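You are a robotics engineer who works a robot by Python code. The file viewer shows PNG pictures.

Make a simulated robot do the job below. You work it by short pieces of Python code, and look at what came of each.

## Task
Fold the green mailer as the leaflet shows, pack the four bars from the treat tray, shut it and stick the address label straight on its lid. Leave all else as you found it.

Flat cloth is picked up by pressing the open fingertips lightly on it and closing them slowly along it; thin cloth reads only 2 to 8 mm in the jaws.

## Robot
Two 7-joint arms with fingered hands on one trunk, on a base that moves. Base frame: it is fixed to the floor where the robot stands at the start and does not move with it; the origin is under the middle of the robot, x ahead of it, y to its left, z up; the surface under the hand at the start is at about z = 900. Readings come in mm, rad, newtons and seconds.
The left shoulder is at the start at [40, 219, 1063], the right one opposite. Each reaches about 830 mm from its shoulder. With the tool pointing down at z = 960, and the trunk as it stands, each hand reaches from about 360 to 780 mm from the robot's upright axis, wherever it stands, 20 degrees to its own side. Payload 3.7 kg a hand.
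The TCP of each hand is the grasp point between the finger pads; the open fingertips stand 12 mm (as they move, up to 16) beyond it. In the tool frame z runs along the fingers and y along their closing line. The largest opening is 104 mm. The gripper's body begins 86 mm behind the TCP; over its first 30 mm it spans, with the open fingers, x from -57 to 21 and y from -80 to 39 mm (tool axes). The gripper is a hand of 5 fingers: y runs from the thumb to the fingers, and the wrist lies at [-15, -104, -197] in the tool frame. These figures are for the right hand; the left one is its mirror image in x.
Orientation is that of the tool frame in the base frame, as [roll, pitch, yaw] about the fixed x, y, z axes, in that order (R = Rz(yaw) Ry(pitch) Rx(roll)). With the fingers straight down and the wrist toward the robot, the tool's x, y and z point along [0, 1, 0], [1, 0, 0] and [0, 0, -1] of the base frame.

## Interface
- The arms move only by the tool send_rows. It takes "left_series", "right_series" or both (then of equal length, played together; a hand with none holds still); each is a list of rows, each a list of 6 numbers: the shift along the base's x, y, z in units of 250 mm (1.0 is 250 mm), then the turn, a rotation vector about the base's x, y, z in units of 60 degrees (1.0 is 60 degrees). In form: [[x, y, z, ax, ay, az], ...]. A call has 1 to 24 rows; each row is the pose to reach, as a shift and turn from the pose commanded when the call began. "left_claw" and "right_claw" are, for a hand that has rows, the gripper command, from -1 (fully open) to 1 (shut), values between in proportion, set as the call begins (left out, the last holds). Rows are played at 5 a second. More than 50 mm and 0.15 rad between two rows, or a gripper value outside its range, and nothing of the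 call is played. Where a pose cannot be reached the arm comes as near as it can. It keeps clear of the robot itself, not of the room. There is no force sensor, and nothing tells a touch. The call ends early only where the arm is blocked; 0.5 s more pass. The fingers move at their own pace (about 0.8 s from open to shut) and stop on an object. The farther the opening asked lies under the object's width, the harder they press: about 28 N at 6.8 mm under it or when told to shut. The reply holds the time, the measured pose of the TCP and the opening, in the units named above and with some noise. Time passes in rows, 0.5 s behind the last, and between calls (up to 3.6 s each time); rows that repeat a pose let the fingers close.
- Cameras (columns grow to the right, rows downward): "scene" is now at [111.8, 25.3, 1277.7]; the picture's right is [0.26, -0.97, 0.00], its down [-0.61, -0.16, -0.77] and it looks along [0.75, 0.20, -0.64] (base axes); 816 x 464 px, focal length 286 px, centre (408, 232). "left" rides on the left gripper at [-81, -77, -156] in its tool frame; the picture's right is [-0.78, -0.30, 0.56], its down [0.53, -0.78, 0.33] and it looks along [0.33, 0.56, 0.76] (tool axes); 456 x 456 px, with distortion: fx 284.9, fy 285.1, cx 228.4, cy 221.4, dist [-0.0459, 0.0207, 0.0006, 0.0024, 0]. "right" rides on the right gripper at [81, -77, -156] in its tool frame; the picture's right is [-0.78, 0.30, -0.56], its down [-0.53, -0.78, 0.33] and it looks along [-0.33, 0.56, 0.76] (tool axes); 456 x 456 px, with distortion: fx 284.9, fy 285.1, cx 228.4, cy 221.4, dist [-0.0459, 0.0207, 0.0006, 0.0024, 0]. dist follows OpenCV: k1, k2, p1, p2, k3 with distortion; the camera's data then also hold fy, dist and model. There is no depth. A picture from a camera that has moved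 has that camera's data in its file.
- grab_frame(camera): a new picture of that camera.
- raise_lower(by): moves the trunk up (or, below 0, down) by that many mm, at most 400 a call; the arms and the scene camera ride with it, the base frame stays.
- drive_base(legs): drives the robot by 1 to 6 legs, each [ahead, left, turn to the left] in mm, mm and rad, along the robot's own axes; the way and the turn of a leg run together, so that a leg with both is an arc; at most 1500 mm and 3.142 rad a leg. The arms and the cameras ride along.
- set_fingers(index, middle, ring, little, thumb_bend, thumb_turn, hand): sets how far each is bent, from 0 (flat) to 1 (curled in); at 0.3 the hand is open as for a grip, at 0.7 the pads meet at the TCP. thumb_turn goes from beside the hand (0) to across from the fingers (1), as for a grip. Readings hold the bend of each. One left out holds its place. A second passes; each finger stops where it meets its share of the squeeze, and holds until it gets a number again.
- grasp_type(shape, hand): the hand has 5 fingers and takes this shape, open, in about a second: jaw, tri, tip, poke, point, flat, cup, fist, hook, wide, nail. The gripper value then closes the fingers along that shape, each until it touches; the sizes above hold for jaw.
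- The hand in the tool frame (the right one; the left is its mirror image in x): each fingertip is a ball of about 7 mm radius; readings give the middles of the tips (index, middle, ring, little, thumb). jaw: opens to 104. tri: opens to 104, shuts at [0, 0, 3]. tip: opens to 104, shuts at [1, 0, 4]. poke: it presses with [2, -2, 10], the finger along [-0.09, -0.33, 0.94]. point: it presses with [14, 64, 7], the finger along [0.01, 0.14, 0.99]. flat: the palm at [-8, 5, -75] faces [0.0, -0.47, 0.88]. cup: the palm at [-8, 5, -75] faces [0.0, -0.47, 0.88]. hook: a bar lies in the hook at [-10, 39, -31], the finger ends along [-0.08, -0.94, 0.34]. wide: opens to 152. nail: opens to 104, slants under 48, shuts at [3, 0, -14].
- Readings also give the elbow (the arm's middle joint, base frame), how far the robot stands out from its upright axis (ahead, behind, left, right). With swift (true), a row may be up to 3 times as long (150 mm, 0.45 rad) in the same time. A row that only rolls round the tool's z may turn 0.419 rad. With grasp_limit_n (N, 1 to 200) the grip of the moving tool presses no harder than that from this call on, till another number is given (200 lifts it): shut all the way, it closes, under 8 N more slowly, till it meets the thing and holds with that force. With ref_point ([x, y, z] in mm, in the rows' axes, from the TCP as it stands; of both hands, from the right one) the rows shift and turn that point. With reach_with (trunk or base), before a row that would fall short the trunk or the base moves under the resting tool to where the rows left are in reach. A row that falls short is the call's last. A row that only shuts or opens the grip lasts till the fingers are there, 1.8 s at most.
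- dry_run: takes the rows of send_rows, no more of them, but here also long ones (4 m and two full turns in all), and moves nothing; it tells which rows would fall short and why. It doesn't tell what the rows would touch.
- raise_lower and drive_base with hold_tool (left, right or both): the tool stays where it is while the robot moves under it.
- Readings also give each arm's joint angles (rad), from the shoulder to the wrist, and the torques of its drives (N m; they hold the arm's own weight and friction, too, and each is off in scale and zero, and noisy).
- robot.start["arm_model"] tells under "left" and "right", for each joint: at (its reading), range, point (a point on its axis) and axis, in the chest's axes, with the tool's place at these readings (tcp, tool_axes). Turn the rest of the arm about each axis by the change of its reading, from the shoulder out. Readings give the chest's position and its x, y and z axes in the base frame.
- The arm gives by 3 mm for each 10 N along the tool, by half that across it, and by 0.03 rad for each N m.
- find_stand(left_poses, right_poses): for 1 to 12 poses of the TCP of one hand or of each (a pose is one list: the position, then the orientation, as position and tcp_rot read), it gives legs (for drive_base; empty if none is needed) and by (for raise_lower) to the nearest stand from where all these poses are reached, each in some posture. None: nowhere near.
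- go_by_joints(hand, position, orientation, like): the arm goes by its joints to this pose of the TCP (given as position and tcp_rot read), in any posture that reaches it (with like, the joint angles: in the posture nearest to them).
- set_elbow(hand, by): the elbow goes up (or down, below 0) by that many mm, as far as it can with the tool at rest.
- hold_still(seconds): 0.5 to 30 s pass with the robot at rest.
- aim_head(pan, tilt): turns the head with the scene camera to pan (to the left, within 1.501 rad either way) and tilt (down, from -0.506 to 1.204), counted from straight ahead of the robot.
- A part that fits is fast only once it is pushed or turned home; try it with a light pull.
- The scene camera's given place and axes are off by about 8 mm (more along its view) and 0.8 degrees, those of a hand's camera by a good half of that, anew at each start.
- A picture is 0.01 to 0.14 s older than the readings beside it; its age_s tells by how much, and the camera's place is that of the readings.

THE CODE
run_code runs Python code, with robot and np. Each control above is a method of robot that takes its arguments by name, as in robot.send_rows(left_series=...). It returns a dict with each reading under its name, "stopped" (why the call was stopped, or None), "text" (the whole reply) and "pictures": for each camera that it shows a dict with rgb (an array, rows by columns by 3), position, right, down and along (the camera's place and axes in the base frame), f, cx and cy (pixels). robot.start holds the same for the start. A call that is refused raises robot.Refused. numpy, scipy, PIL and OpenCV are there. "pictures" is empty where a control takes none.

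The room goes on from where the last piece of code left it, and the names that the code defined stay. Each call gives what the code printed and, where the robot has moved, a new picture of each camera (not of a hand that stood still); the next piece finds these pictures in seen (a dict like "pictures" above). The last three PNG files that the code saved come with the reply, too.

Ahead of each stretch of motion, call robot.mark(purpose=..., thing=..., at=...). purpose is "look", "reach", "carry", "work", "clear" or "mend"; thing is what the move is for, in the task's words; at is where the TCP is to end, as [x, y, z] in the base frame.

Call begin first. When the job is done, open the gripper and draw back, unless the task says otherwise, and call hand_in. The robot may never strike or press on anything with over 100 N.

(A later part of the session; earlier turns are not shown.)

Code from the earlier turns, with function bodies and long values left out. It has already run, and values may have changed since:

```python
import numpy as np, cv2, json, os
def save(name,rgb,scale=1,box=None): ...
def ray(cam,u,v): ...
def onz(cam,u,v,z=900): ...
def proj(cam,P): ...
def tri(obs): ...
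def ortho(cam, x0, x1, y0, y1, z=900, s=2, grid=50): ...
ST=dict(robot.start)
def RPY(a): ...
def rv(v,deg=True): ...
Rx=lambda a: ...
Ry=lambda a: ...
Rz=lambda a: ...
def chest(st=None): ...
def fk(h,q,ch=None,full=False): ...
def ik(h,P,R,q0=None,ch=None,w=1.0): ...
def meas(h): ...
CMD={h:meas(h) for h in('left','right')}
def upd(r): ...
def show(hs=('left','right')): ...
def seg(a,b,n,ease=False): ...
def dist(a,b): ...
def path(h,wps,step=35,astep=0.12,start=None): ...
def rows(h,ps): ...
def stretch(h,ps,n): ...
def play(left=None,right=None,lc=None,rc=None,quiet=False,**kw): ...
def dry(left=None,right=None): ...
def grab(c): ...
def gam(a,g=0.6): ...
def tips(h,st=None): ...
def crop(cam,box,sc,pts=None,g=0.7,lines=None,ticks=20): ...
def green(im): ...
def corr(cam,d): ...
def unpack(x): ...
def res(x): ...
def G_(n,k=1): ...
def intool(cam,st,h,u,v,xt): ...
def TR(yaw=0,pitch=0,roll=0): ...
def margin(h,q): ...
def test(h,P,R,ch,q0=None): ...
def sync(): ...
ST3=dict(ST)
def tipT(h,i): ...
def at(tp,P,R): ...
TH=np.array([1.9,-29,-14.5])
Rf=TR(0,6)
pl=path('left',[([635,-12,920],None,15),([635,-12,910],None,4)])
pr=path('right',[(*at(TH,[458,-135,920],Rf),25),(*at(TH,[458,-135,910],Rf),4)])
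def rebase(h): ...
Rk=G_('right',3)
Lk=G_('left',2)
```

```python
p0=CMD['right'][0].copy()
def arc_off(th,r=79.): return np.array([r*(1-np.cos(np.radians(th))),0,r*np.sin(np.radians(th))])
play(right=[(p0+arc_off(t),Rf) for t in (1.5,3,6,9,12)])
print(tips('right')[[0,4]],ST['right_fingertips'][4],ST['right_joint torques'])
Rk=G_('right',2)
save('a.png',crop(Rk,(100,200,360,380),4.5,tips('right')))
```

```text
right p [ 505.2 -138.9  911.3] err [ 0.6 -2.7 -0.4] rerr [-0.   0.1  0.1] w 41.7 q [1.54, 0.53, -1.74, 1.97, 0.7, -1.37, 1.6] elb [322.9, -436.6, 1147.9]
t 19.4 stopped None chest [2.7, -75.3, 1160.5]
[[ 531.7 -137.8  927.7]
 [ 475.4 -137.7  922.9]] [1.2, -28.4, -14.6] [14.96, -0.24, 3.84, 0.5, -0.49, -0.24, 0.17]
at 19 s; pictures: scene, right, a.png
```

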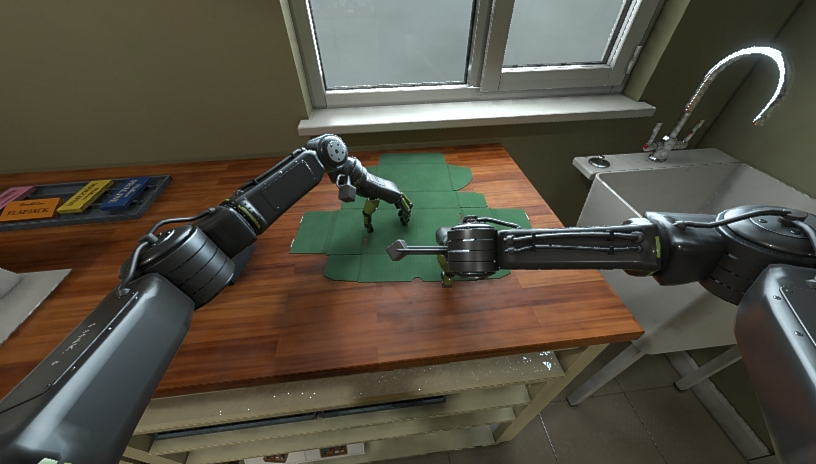

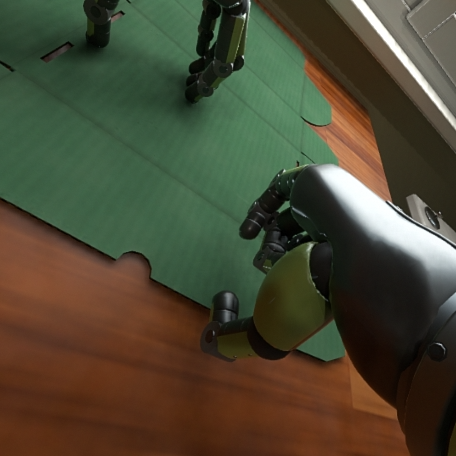

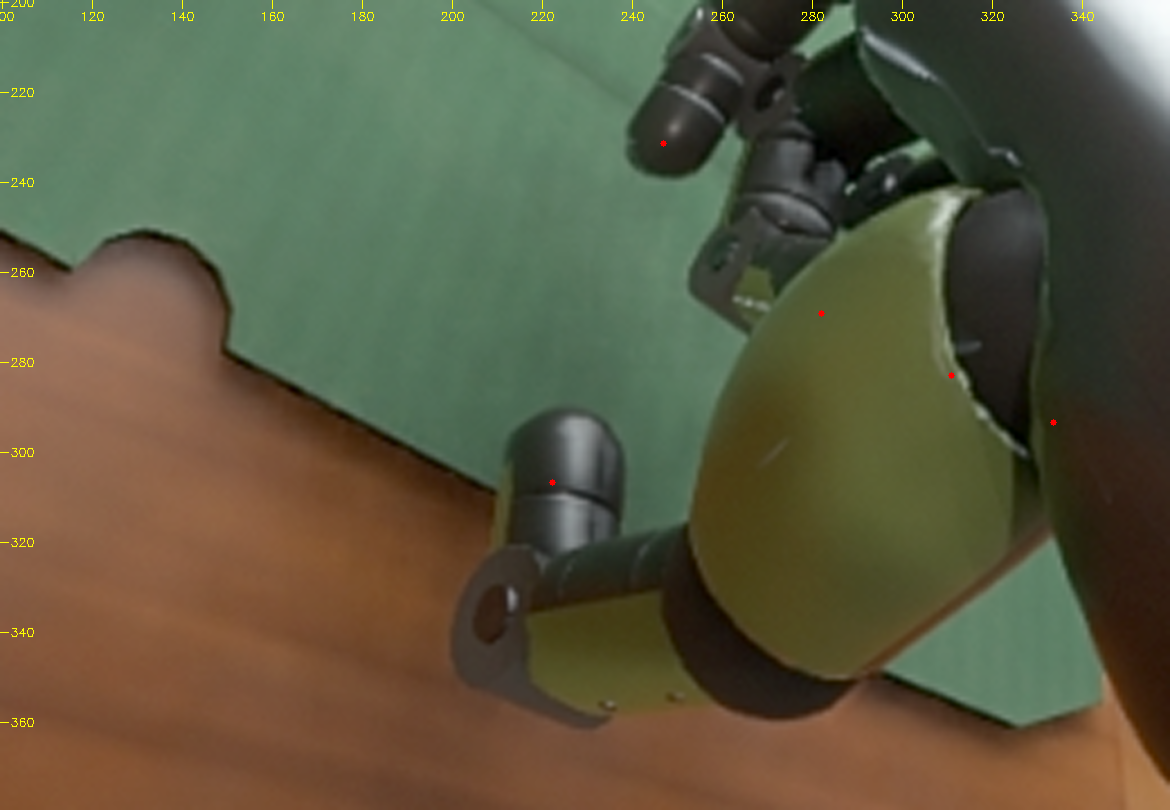

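```python
robot.mark(purpose="mend",thing="green mailer front wall",at=[495,-137,895])
upd(robot.set_fingers(index=0.9,hand='right'))
print(ST['right_fingertips'],ST['right_bend'])
TH=tipT('right',4)
Rf=TR(0,-4)
pl=path('left',[([636,-15,921],None,6),([640,-26,919],None,5),([640,-26,904.5],None,4)])
pr=path('right',[(*at(TH,[464,-135,916],Rf),3),(*at(TH,[464,-135,905.5],Rf),3)])
play(left=pl,right=pr,lc=-1)
print(tips('left'),tips('right')[[0,4]],ST['right_fingertips'][4],ST['right_joint torques'],ST['left_joint torques'])
Rk=G_('right',2)
save('a.png',gam(ortho(Rk,440,800,-260,100,z=902,s=3),0.8))
```

```text
[[6.5, -3.0, -28.6], [-8.9, -5.1, -47.8], [-25.4, -6.3, -54.3], [-36.1, -8.5, -61.4], [1.2, -28.4, -14.6]] [0.83, 0.93, 0.95, 0.96, 0.43, 1.0]
left p [639.3 -26.8 911.3] err [-0.7 -0.8  6.8] rerr [-1.3 -1.   0.2] w 101.5 q [1.33, 0.23, -1.17, 0.77, 1.63, -1.15, -0.83] elb [346.7, 198.9, 1094.7]
right p [ 490.3 -137.9  891.4] err [-1.  -1.7  2.4] rerr [ 0.1 -0.1  0.1] w 10.6 q [1.51, 0.52, -1.71, 1.89, 0.88, -1.35, 1.5] elb [326.2, -433.6, 1139.3]
t 23.4 stopped None chest [0.7, -75.3, 1161.8]
[[653.7 -83.1 909.7]
 [670.1 -78.  910.8]
 [686.9 -72.8 912.8]
 [698.7 -65.2 932.4]
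 [618.9  29.4 908.9]] [[ 476.8 -133.7  929.1]
 [ 463.2 -136.4  909.5]] [1.6, -28.3, -16.2] [13.36, -1.11, 3.06, -0.14, -0.19, -0.1, 0.07] [12.85, -0.9, 1.54, 0.83, -0.48, -0.34, -0.22]
at 23 s; pictures: scene, right, left, a.png
```

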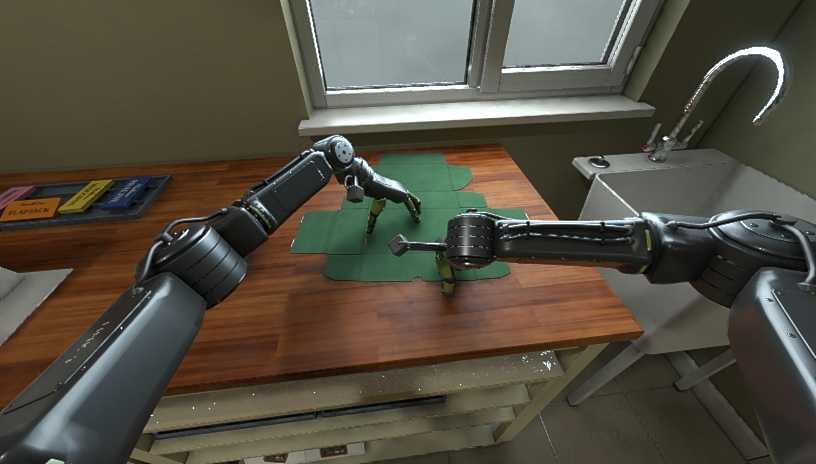

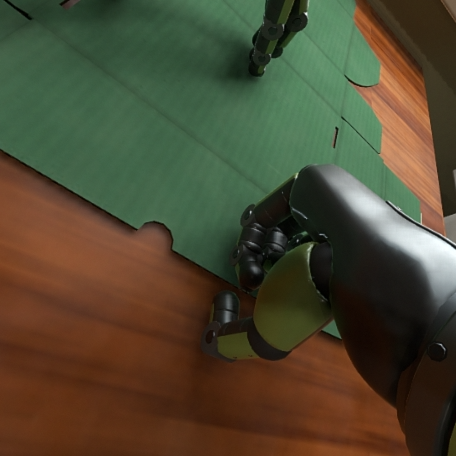

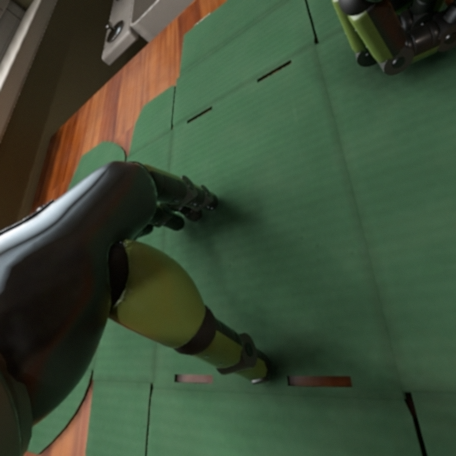

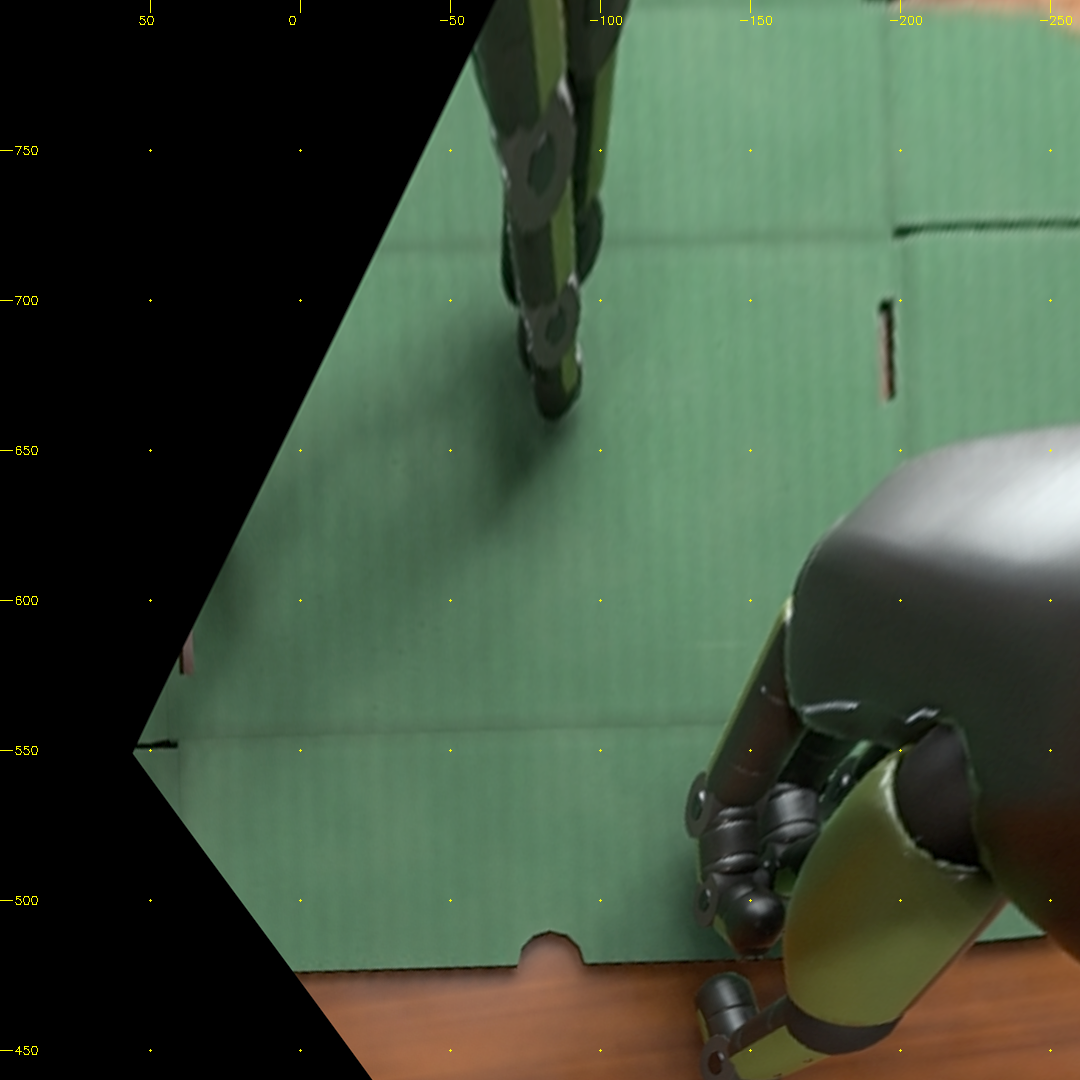

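```python
robot.mark(purpose="work",thing="green mailer front wall",at=at(TH,[481,-135,905.5],Rf)[0].tolist())
play(right=path('right',[(*at(TH,[472,-135,905.5],Rf),4),(*at(TH,[481,-135,905.5],Rf),2)]))
print(tips('right')[[0,4]],ST['right_fingertips'][4],ST['right_joint torques'],ST['left_joint torques'])
Rk=G_('right',2)
save('a.png',gam(ortho(Rk,440,800,-260,100,z=902,s=3),0.8))
save('b.png',crop(Rk,(150,240,290,370),8,tips('right')))
```

```text
right p [ 505.4 -137.8  891.9] err [-2.9 -1.6  2.9] rerr [ 0.1  0.1 -0. ] w 13.1 q [1.53, 0.5, -1.73, 1.82, 0.92, -1.31, 1.46] elb [325.4, -429.3, 1144.2]
t 25.3 stopped None chest [-0.4, -75.4, 1158.3]
[[ 492.1 -133.5  929.7]
 [ 477.2 -136.9  908.4]] [0.9, -29.3, -14.4] [14.28, -0.09, 3.27, -1.59, -1.05, 0.27, 0.25] [11.73, -1.07, 1.1, 1.41, -0.31, -0.61, -0.07]
at 25 s; pictures: scene, right, a.png, b.png
```

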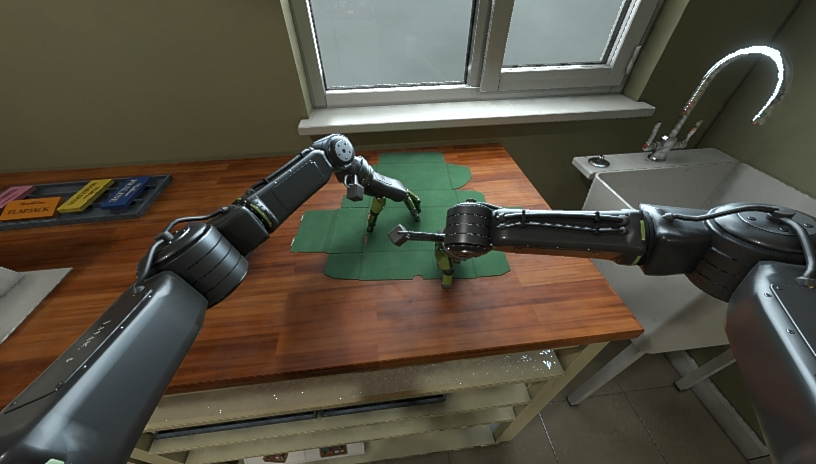

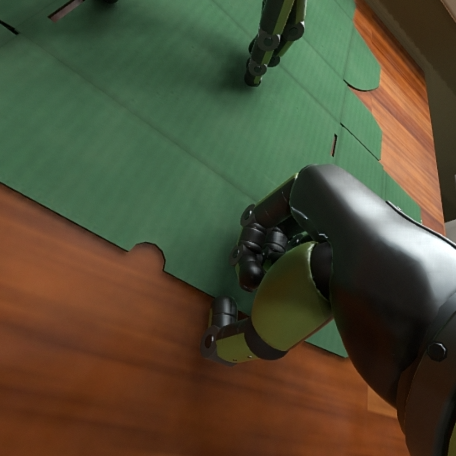

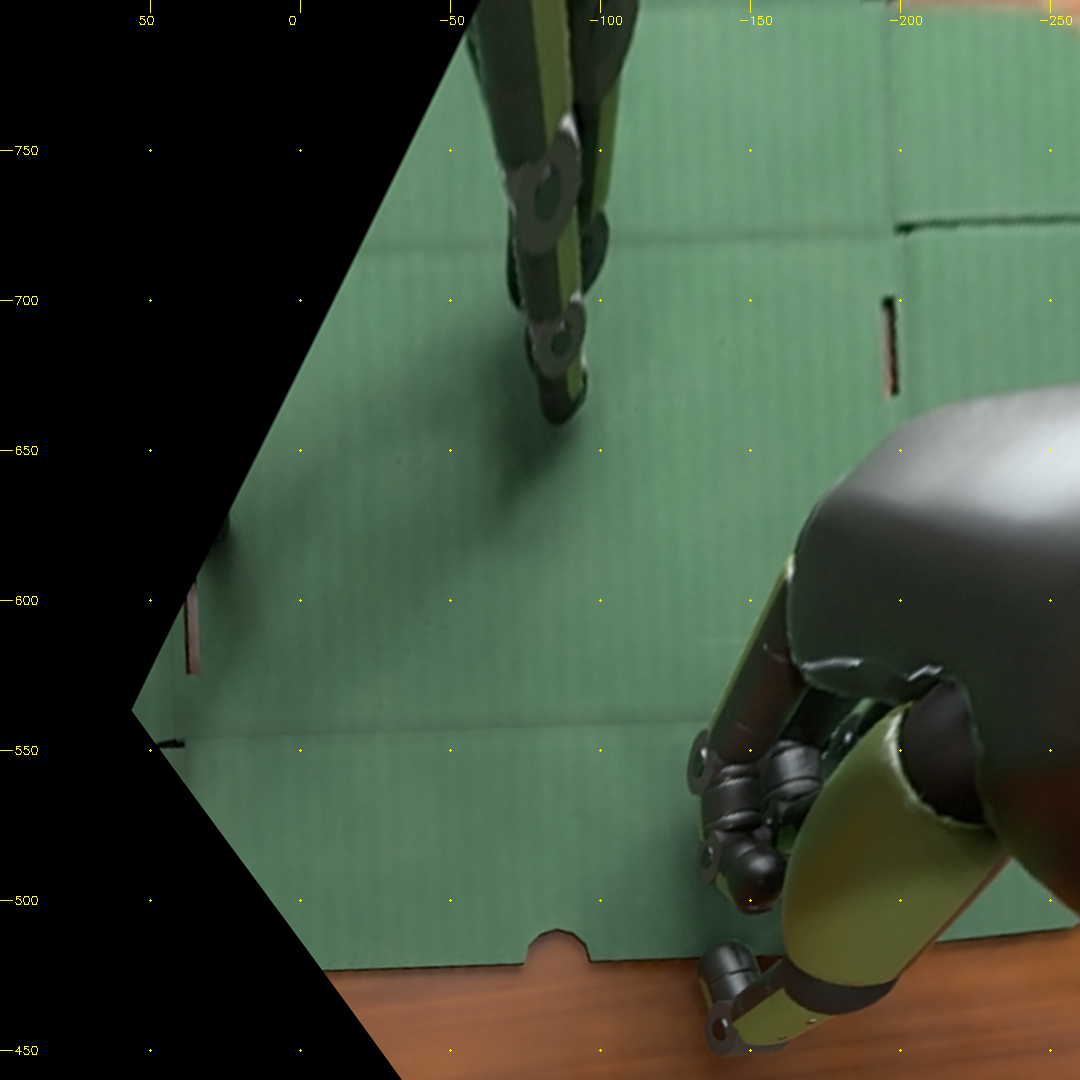

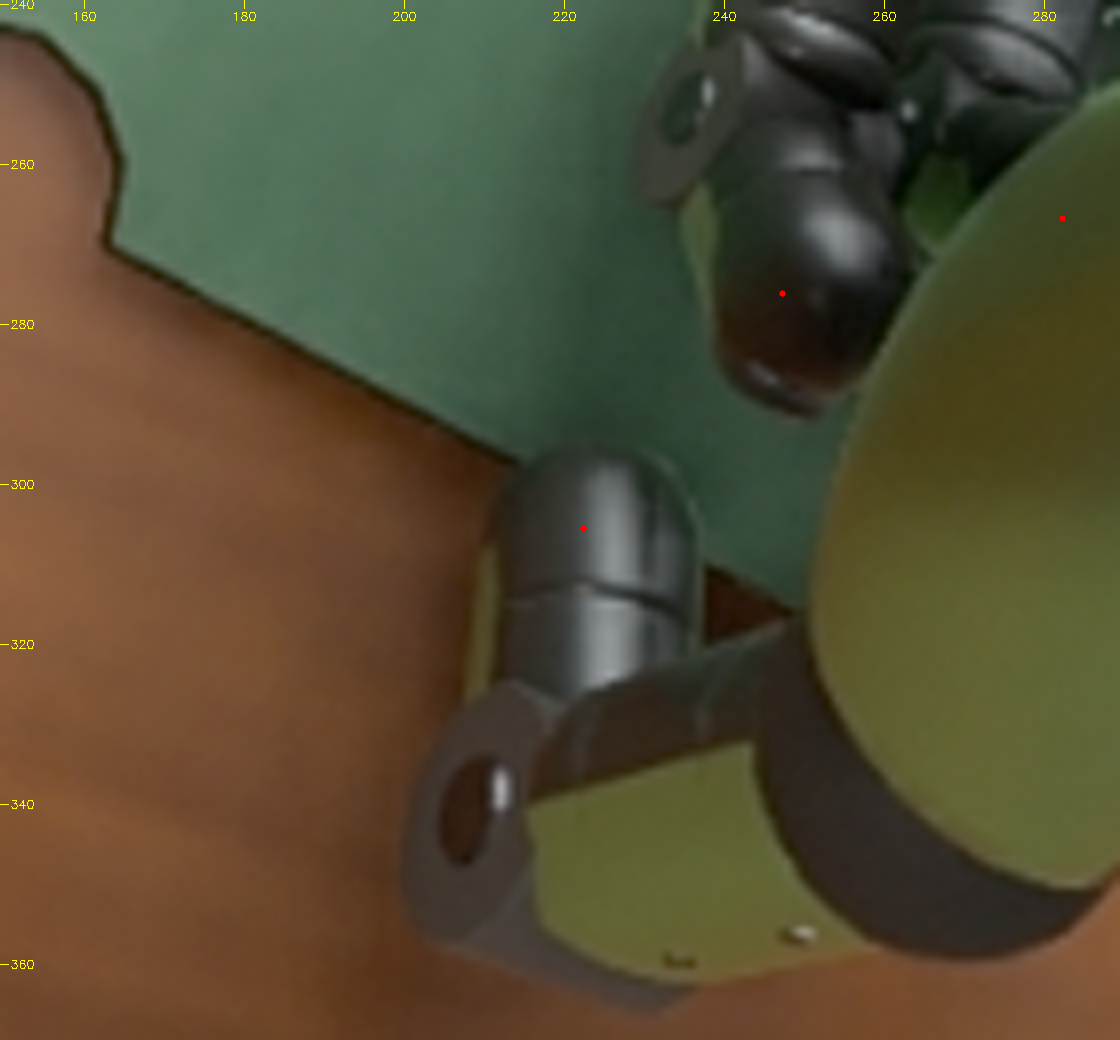

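```python
p0=CMD['right'][0].copy()+np.array([0.5,0,3])
play(right=[(p0+arc_off(t,80),Rf) for t in (0,2,4,7,11,15)])
print(tips('right')[[0,4]],ST['right_fingertips'][4],ST['right_joint torques'])
Rk=G_('right',2)
save('a.png',crop(Rk,(100,200,360,380),4.5,tips('right')))
```

```text
right p [ 510.7 -137.3  914. ] err [-0.8 -1.1  1.3] rerr [-0.1 -0.2  0. ] w 12.2 q [1.57, 0.5, -1.7, 1.83, 0.96, -1.34, 1.43] elb [328.8, -428.5, 1155.6]
t 27.0 stopped None chest [1.4, -74.5, 1158.2]
[[ 497.2 -132.9  951.7]
 [ 482.9 -137.   931.2]] [0.3, -28.9, -15.3] [16.11, -0.43, 4.08, 0.13, -0.41, -0.17, 0.15]
at 27 s; pictures: scene, right, a.png
```

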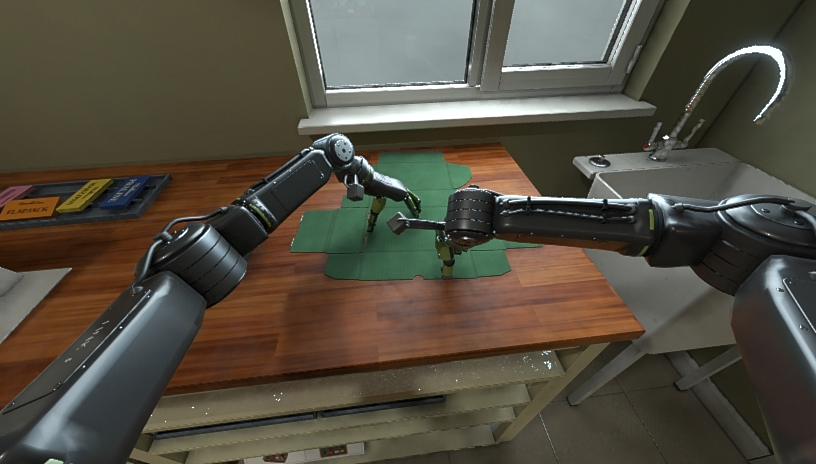

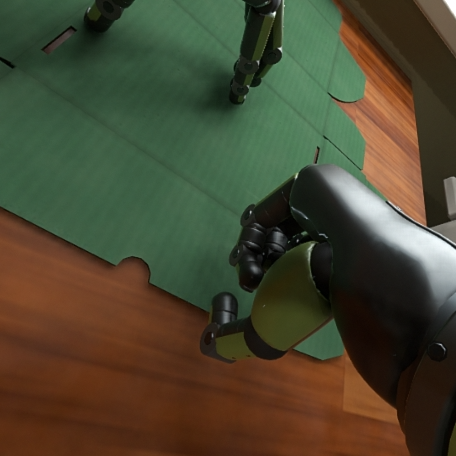

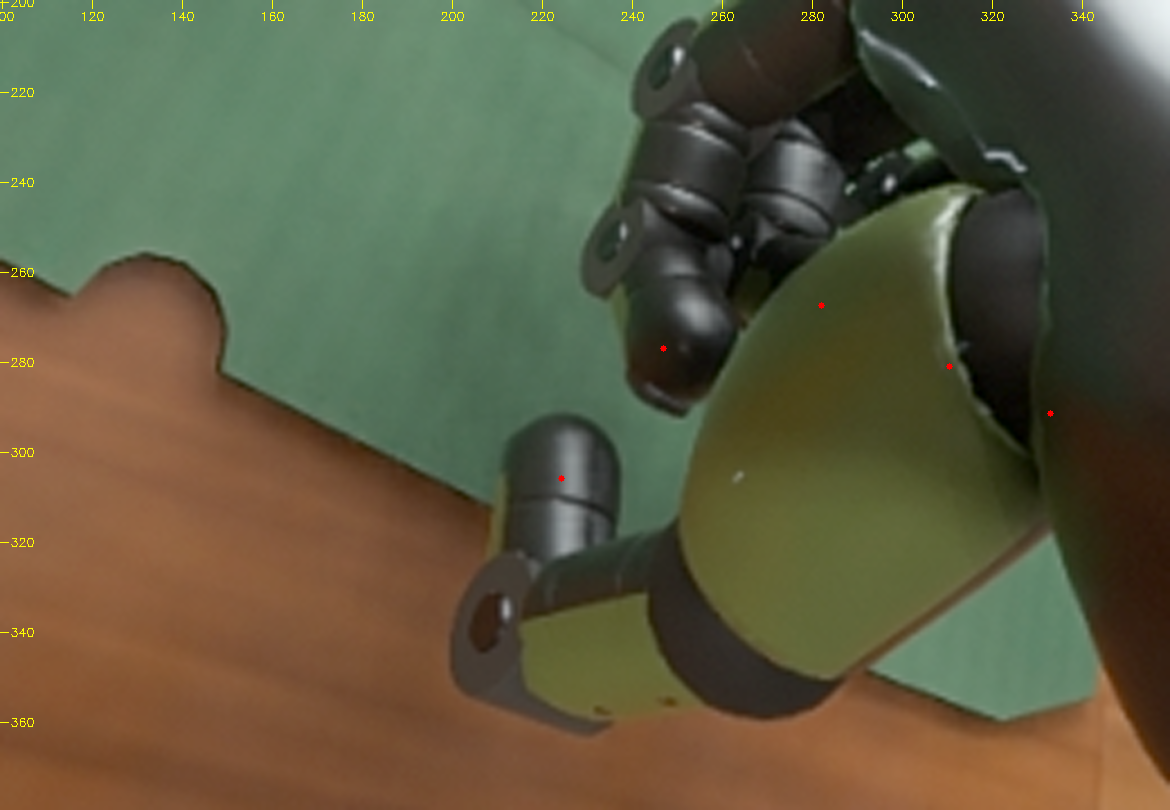

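```python
Sk=G_('scene',3)
save('a.png',gam(ortho(Rk,440,800,-260,100,z=902,s=3),0.8))
save('b.png',gam(ortho(Sk,250,1150,-550,350,z=900,s=1.3),0.8))
for uv in [(0,405),(300,372),(644,335),(503,145)]: print(onz(Sk,*uv,900))
save('c.png',crop(Sk,(440,120,720,380),4.5))
```

```text
[243.2 531.3 900. ]
[296.3 102.  900. ]
[ 366.  -472.8  900. ]
[1074. -390.  900.]
at 27 s; pictures: a.png, b.png, c.png
```

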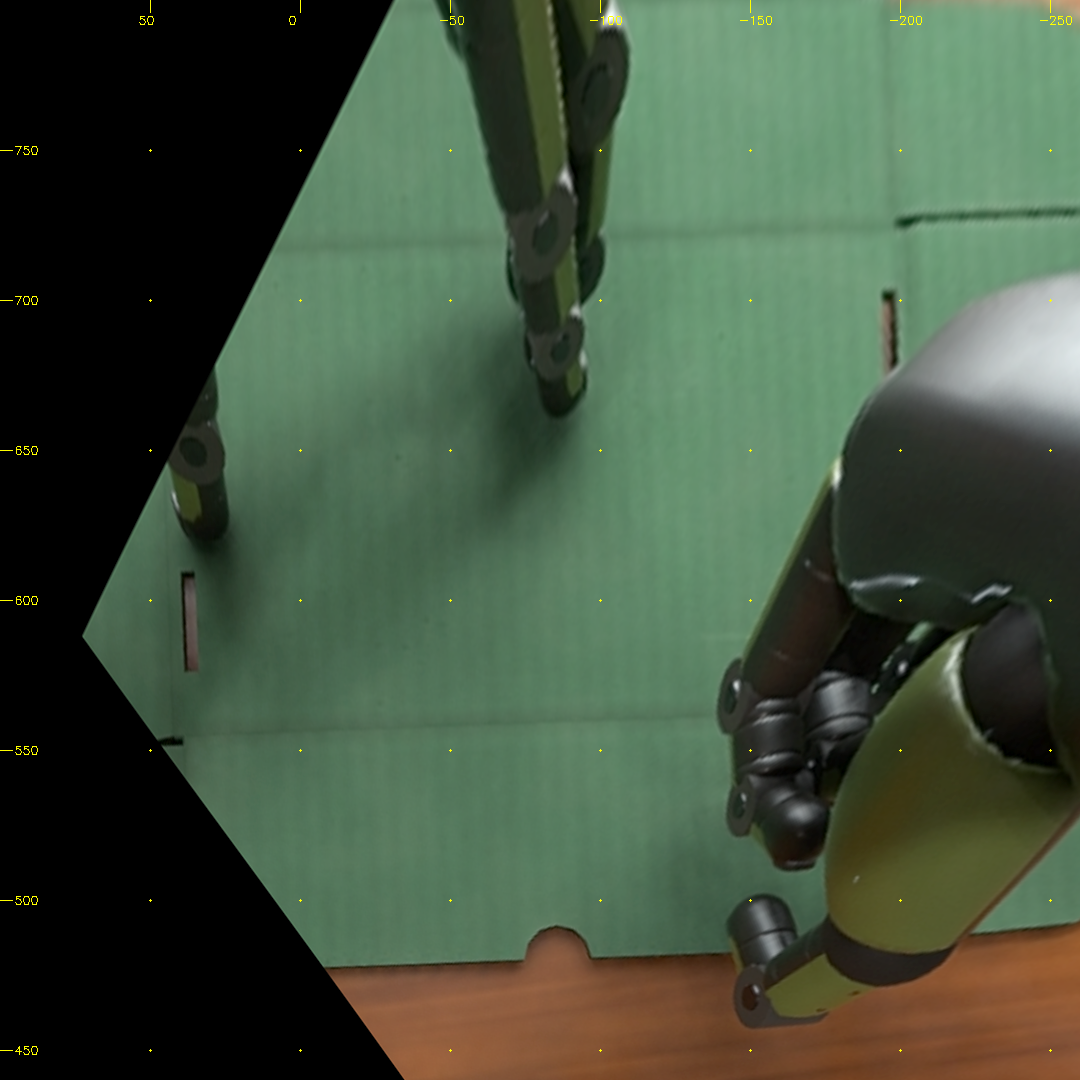

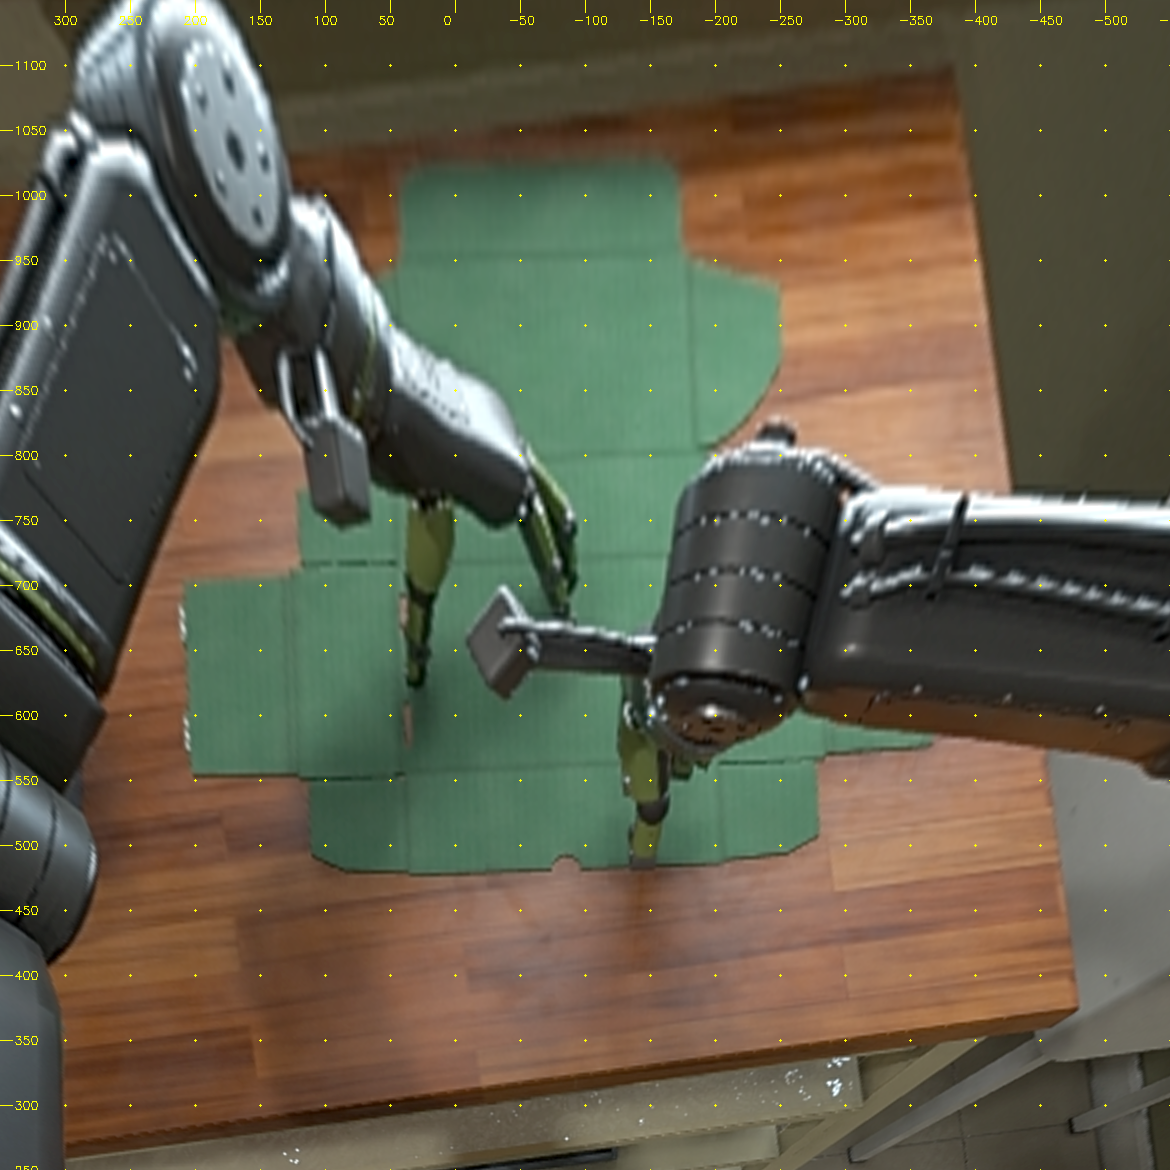

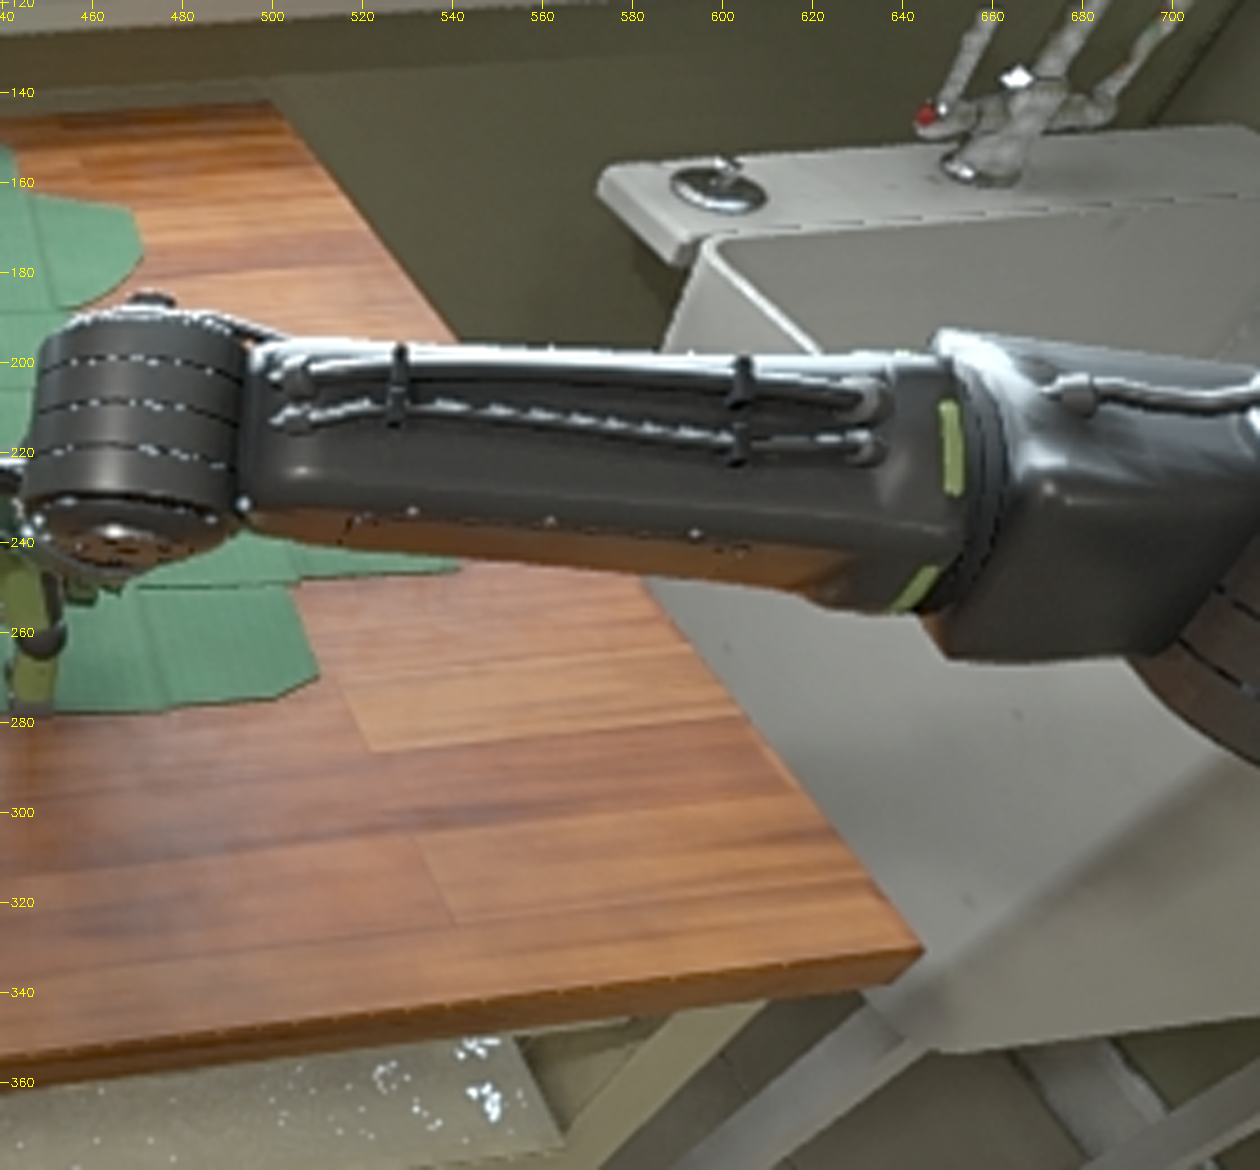

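```python
BOX=dict(c=np.array([639.5,-79.5,902.]),yaw=2.2)
def B(X,Y,Z=0,box=None):
    b=box or BOX;return b['c']+Rz(b['yaw'])@np.array([X,Y,Z],float)
def toB(P,box=None):
    b=box or BOX;return (np.array(P,float)-b['c'])@Rz(b['yaw'])
def BR(yaw=0,pitch=0,roll=0): return TR(yaw+BOX['yaw'],pitch,roll)
def rot(axis,ang,p):
    R=rv(np.array(axis,float)*ang);p=np.array(p,float);T=np.eye(4);T[:3,:3]=R;T[:3,3]=p-R@p;return T
def panels(a):
    g=lambda k:a.get(k,0);o={}
    def add(n,T,pts): q=np.array([[x,y,0,1] for x,y in pts+[pts[0]]],float);o[n]=(q@T.T)[:,:3]
    I=np.eye(4);add('floor',I,[(-80,-124),(80,-124),(80,124),(-80,124)])
    F=rot([0,1,0],g('f'),[-80,0,0]);K=rot([0,-1,0],g('b'),[80,0,0]);Ld=K@rot([0,-1,0],g('lid'),[159.5,0,0])
    add('f',F,[(-80,-120.5),(-80,120.5),(-159,120.5),(-159,11),(-148,0),(-159,-11),(-159,-120.5)])
    add('b',K,[(80,-120.5),(80,120.5),(159.5,120.5),(159.5,-120.5)])
    add('lid',Ld,[(159.5,-112.5),(159.5,112.5),(314.5,112.5),(314.5,-112.5)])
    add('t',Ld@rot([0,-1,0],g('t'),[314.5,0,0]),[(314.5,-108.5),(314.5,108.5),(372,107),(386.5,93),(386.5,-93),(372,-107)])
    for s,n in((1,'L'),(-1,'R')):
        m=lambda l:[(x,s*y) for x,y in l]
        add('fe'+n,F@rot([s,0,0],g('fe'+n),[0,s*120.5,0]),m([(-82,120.5),(-82,196),(-141,196),(-153,171),(-156.5,120.5)]))
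        add('be'+n,K@rot([s,0,0],g('be'+n),[0,s*120.5,0]),m([(82,120.5),(82,196),(141,196),(153,171),(156.5,120.5)]))
        add('lf'+n,Ld@rot([s,0,0],g('lf'+n),[0,s*112.5,0]),m([(161,112.5),(166,131),(182,150),(228,181.5),(285,181.5),(307,112.5)]))
        S=rot([s,0,0],g('s'+n),[0,s*124,0]);add('s'+n,S,m([(-80.5,124),(80.5,124),(80.5,203.5),(-80.5,203.5)]))
        S2_=S@rot([s,0,0],g('i'+n)/2,[0,s*203.5,0])@rot([s,0,0],g('i'+n)/2,[0,s*210,0])
        add('i'+n,S2_,m([(-76.5,210),(76.5,210),(73.5,286.5),(-73.5,286.5)]))
        for x in(-42,42): add('slot'+n+str(x),I,m([(x-16.5,115.5),(x+16.5,115.5),(x+16.5,119.5),(x-16.5,119.5)]))
    return o
ANG={}
def wire(a=None,box=None):
    b=box or BOX;return [b['c']+p@Rz(b['yaw']).T for p in panels(ANG if a is None else a).values()]
def full(cam): return (0,0,cam['rgb'].shape[1],cam['rgb'].shape[0])
save('a.png',crop(Sk,(270,130,570,300),4,lines=wire()))
NEW=dict(c=np.array([377.,-110.5,902.]),yaw=6.9)
p,R=CMD['left'];pn=B(*toB(p),NEW);Rn=Rz(NEW['yaw']-BOX['yaw'])@R;pn[2]=908.5
pl=path('left',[([p[0],p[1],908.5],None),([p[0]-12,p[1]-1,908.5],None,6),(pn+[12,1,0],Rn,18),(pn,Rn,6)])
pr=path('right',[([490,-200,960],TR(10,0),30),([430,-290,985],TR(30,10),30)])
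pr+= [pr[-1]]*(len(pl)-len(pr))
dry(left=pl,right=pr)
```

```text
every row is in reach
left fingertips at the last pose, as now bent (base frame): [[391.0, -112.0, 906.0], [407.0, -107.0, 905.0], [423.0, -100.0, 908.0], [435.0, -91.0, 928.0], [346.0, -3.0, 906.0]]
right fingertips at the last pose, as now bent (base frame): [[408.0, -300.0, 1020.0], [423.0, -306.0, 1031.0], [427.0, -322.0, 1038.0], [430.0, -333.0, 1044.0], [402.0, -307.0, 995.0]]
at 27 s; pictures: scene, a.png
```

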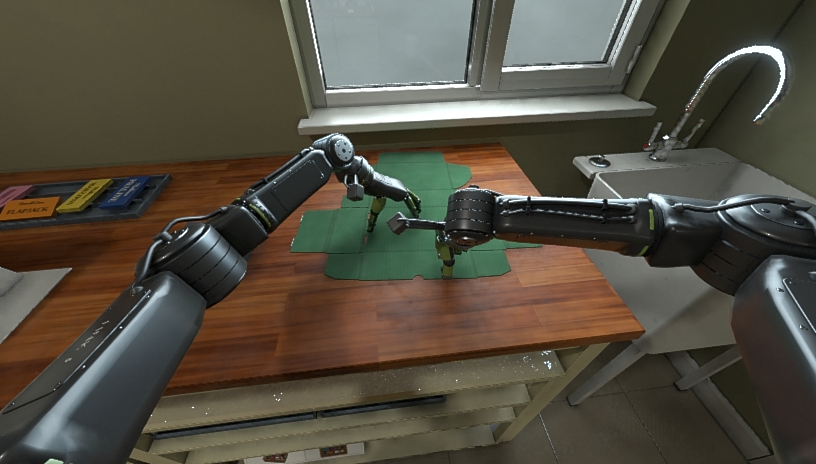

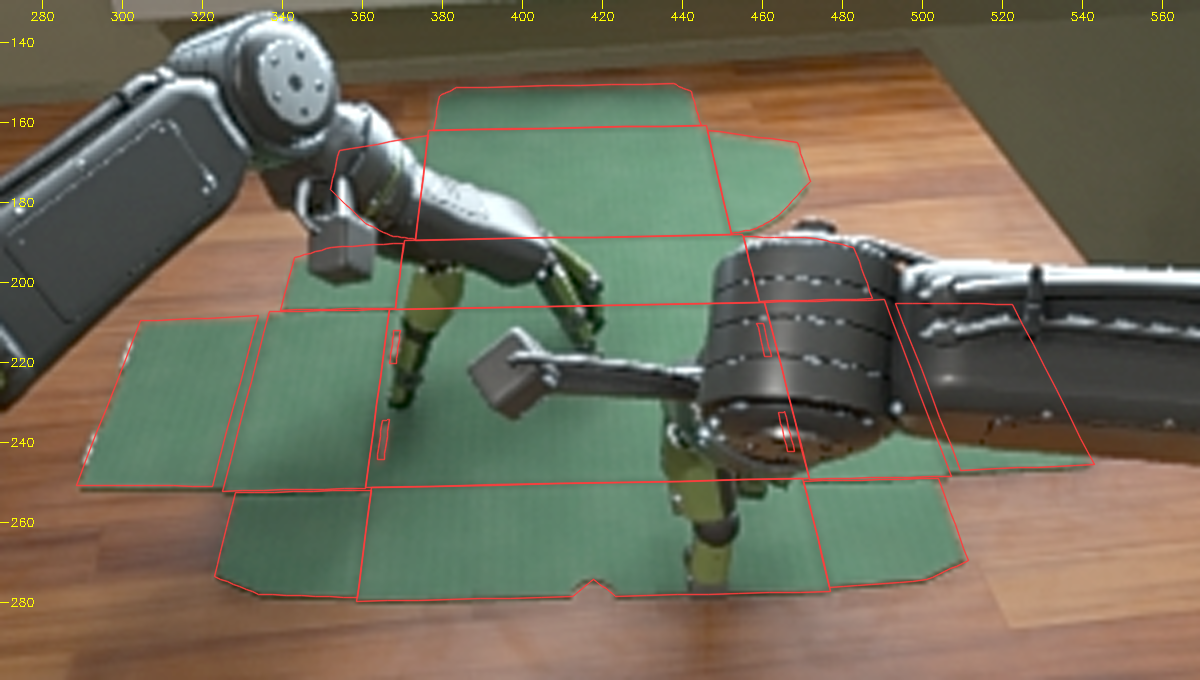

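```python
robot.mark(purpose="carry",thing="green mailer",at=pn.tolist())
play(left=pl,right=pr)
BOX=NEW
Lk=G_('left');Sk=G_('scene')
save('a.png',crop(Sk,(200,170,640,440),3,lines=wire()))
save('b.png',crop(Lk,full(Lk),2.2,lines=wire()))
print(tips('left'))
```

```text
left p [375.3 -58.7 911. ] err [ 2.2 -1.6  2.5] rerr [-0.7 -0.6  0.2] w 95.7 q [1.16, 0.68, -1.31, 2.17, 1.11, -1.11, 0.32] elb [279.0, 327.5, 1064.0]
right p [ 429.6 -290.3  986.6] err [-0.4 -0.3  1.6] rerr [ 0. -0. -0.] w 12.2 q [1.64, 1.34, -1.64, 2.3, 1.15, -0.83, 0.6] elb [132.3, -596.9, 1168.1]
t 32.4 stopped None chest [2.8, -76.7, 1161.8]
[[ 394.1 -113.6  908.8]
 [ 410.3 -107.5  908. ]
 [ 426.5 -100.7  911.6]
 [ 437.8  -92.3  931.3]
 [ 349.7   -5.5  908.8]]
at 33 s; pictures: scene, right, left, a.png, b.png
```

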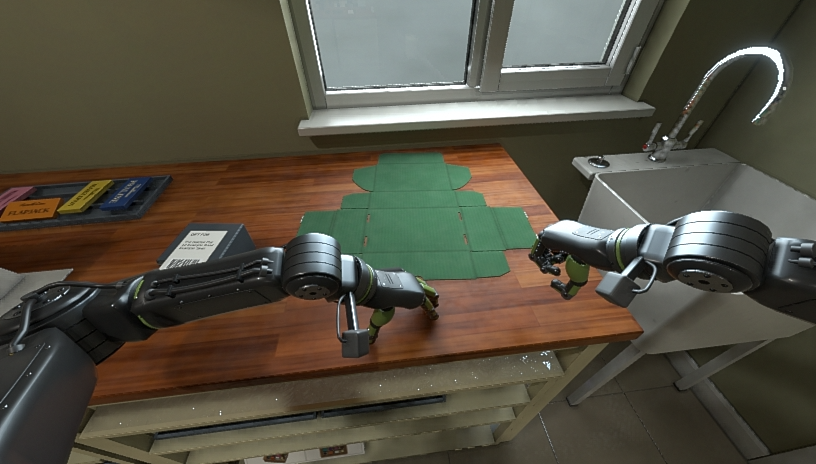

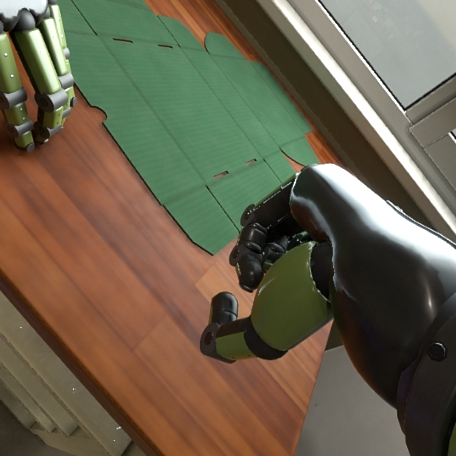

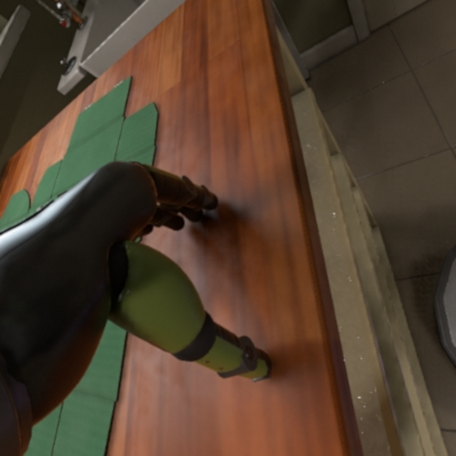

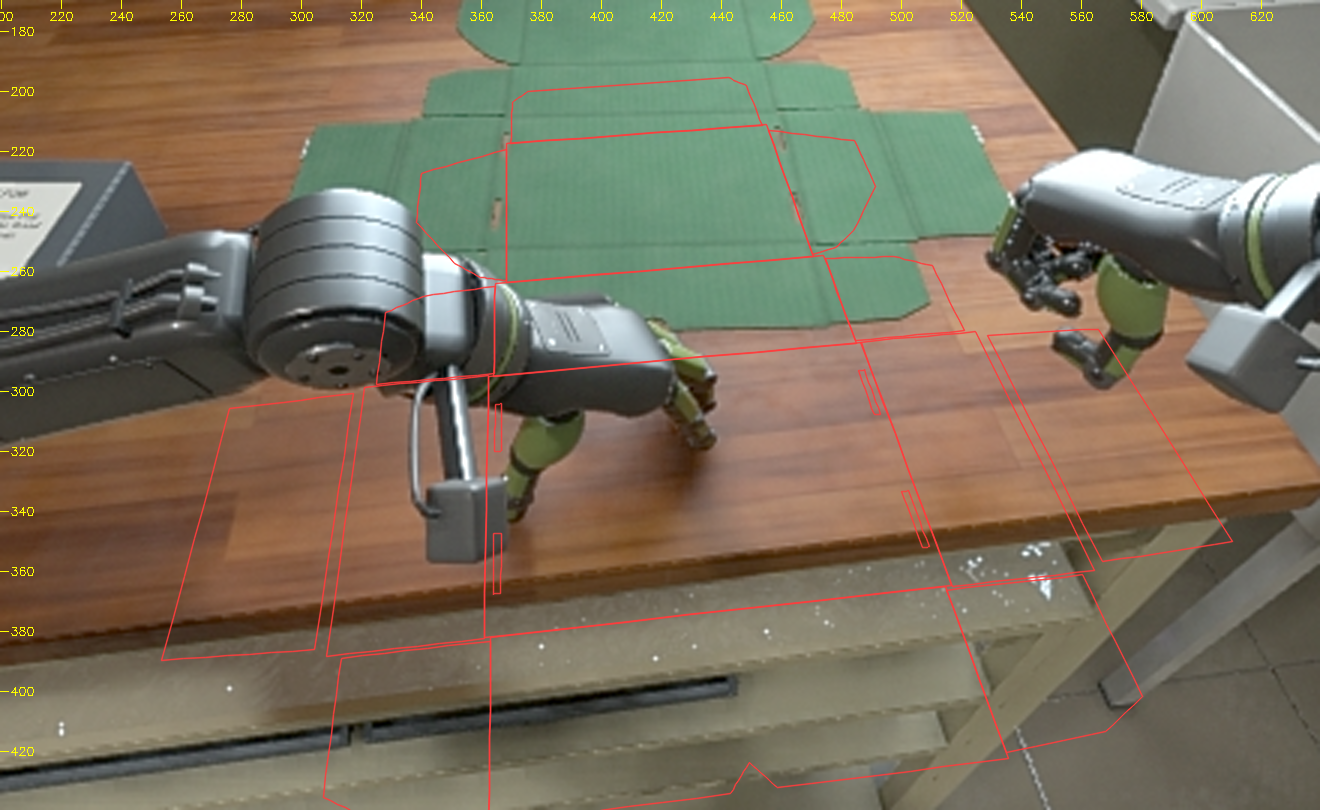

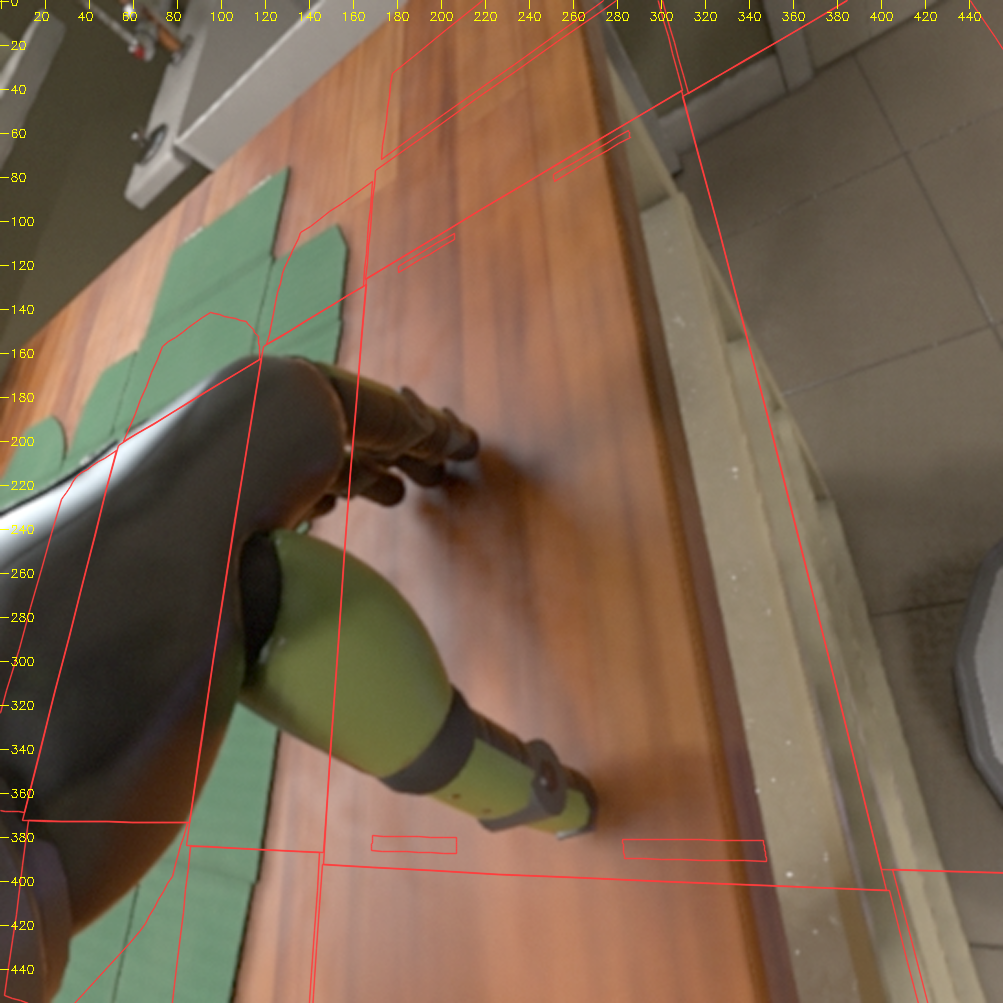

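```python
from scipy.optimize import minimize
def masks(cam):
    f=np.asarray(cam['rgb']).astype(np.float32);r_,g_,b_=f[...,0],f[...,1],f[...,2]
    gr=((g_-r_)/(g_+r_+8)>0.09)&((b_-r_)>-4)&((g_-b_)/(g_+b_+8)>0.07)
    wood=((r_-g_)/(g_+r_+8)>0.12)&(r_>45)
    return gr,wood
def sil(cam,a,box,ss=3):
    h,w=cam['rgb'].shape[:2];m=np.zeros((h*ss,w*ss),np.uint8)
    for n,p in panels(a).items():
        if n.startswith('slot'):continue
        l=box['c']+p@Rz(box['yaw']).T
        l=np.concatenate([np.linspace(l[i],l[i+1],4) for i in range(len(l)-1)])
        if ((l-cam['position'])@cam['along']).min()<15: continue
        uv=np.clip(proj(cam,l),-3000,3000)
        cv2.fillPoly(m,[np.round(((uv+.5)*ss-.5)*16).astype(np.int32)],255,cv2.LINE_AA,4)
    return cv2.resize(m,(w,h),interpolation=cv2.INTER_AREA)/255.
def fitsil(cams,keys,box=None,ang=None):
    box=dict(box or BOX);ang=dict(ANG if ang is None else ang);ms=[masks(c) for c in cams]
    def un(x):
        b=dict(c=box['c'].copy(),yaw=box['yaw']);a=dict(ang)
        for k,v in zip(keys,x):
            if k=='x':b['c'][0]+=v
            elif k=='y':b['c'][1]+=v
            elif k=='yaw':b['yaw']+=v/4
            else:a[k]=a.get(k,0)+v
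        return b,a
    def cost(x):
        b,a=un(x);t=0
        for c,(g,w) in zip(cams,ms):
            s=sil(c,a,b);t+=((1-s)*g).sum()+(s*w).sum()
        return t
    n=len(keys);s=minimize(cost,np.zeros(n),method='Nelder-Mead',options=dict(initial_simplex=np.vstack([np.zeros(n),4*np.eye(n)]),xatol=.15,fatol=.5,maxfev=120*n))
    return un(s.x)
BOX=dict(c=np.array([637,-79.5,902.]),yaw=2.2)
Rk=G_('right')
BOX,_=fitsil([Sk,Rk],['x','y','yaw']);print(BOX)
save('a.png',crop(Sk,(270,130,570,300),4,lines=wire()))
save('b.png',crop(Rk,(0,0,340,280),3,lines=wire()))
```

```text
{'c': array([640.6, -77.7, 902. ]), 'yaw': np.float64(2.3016314102907973)}
at 35 s; pictures: a.png, b.png
```

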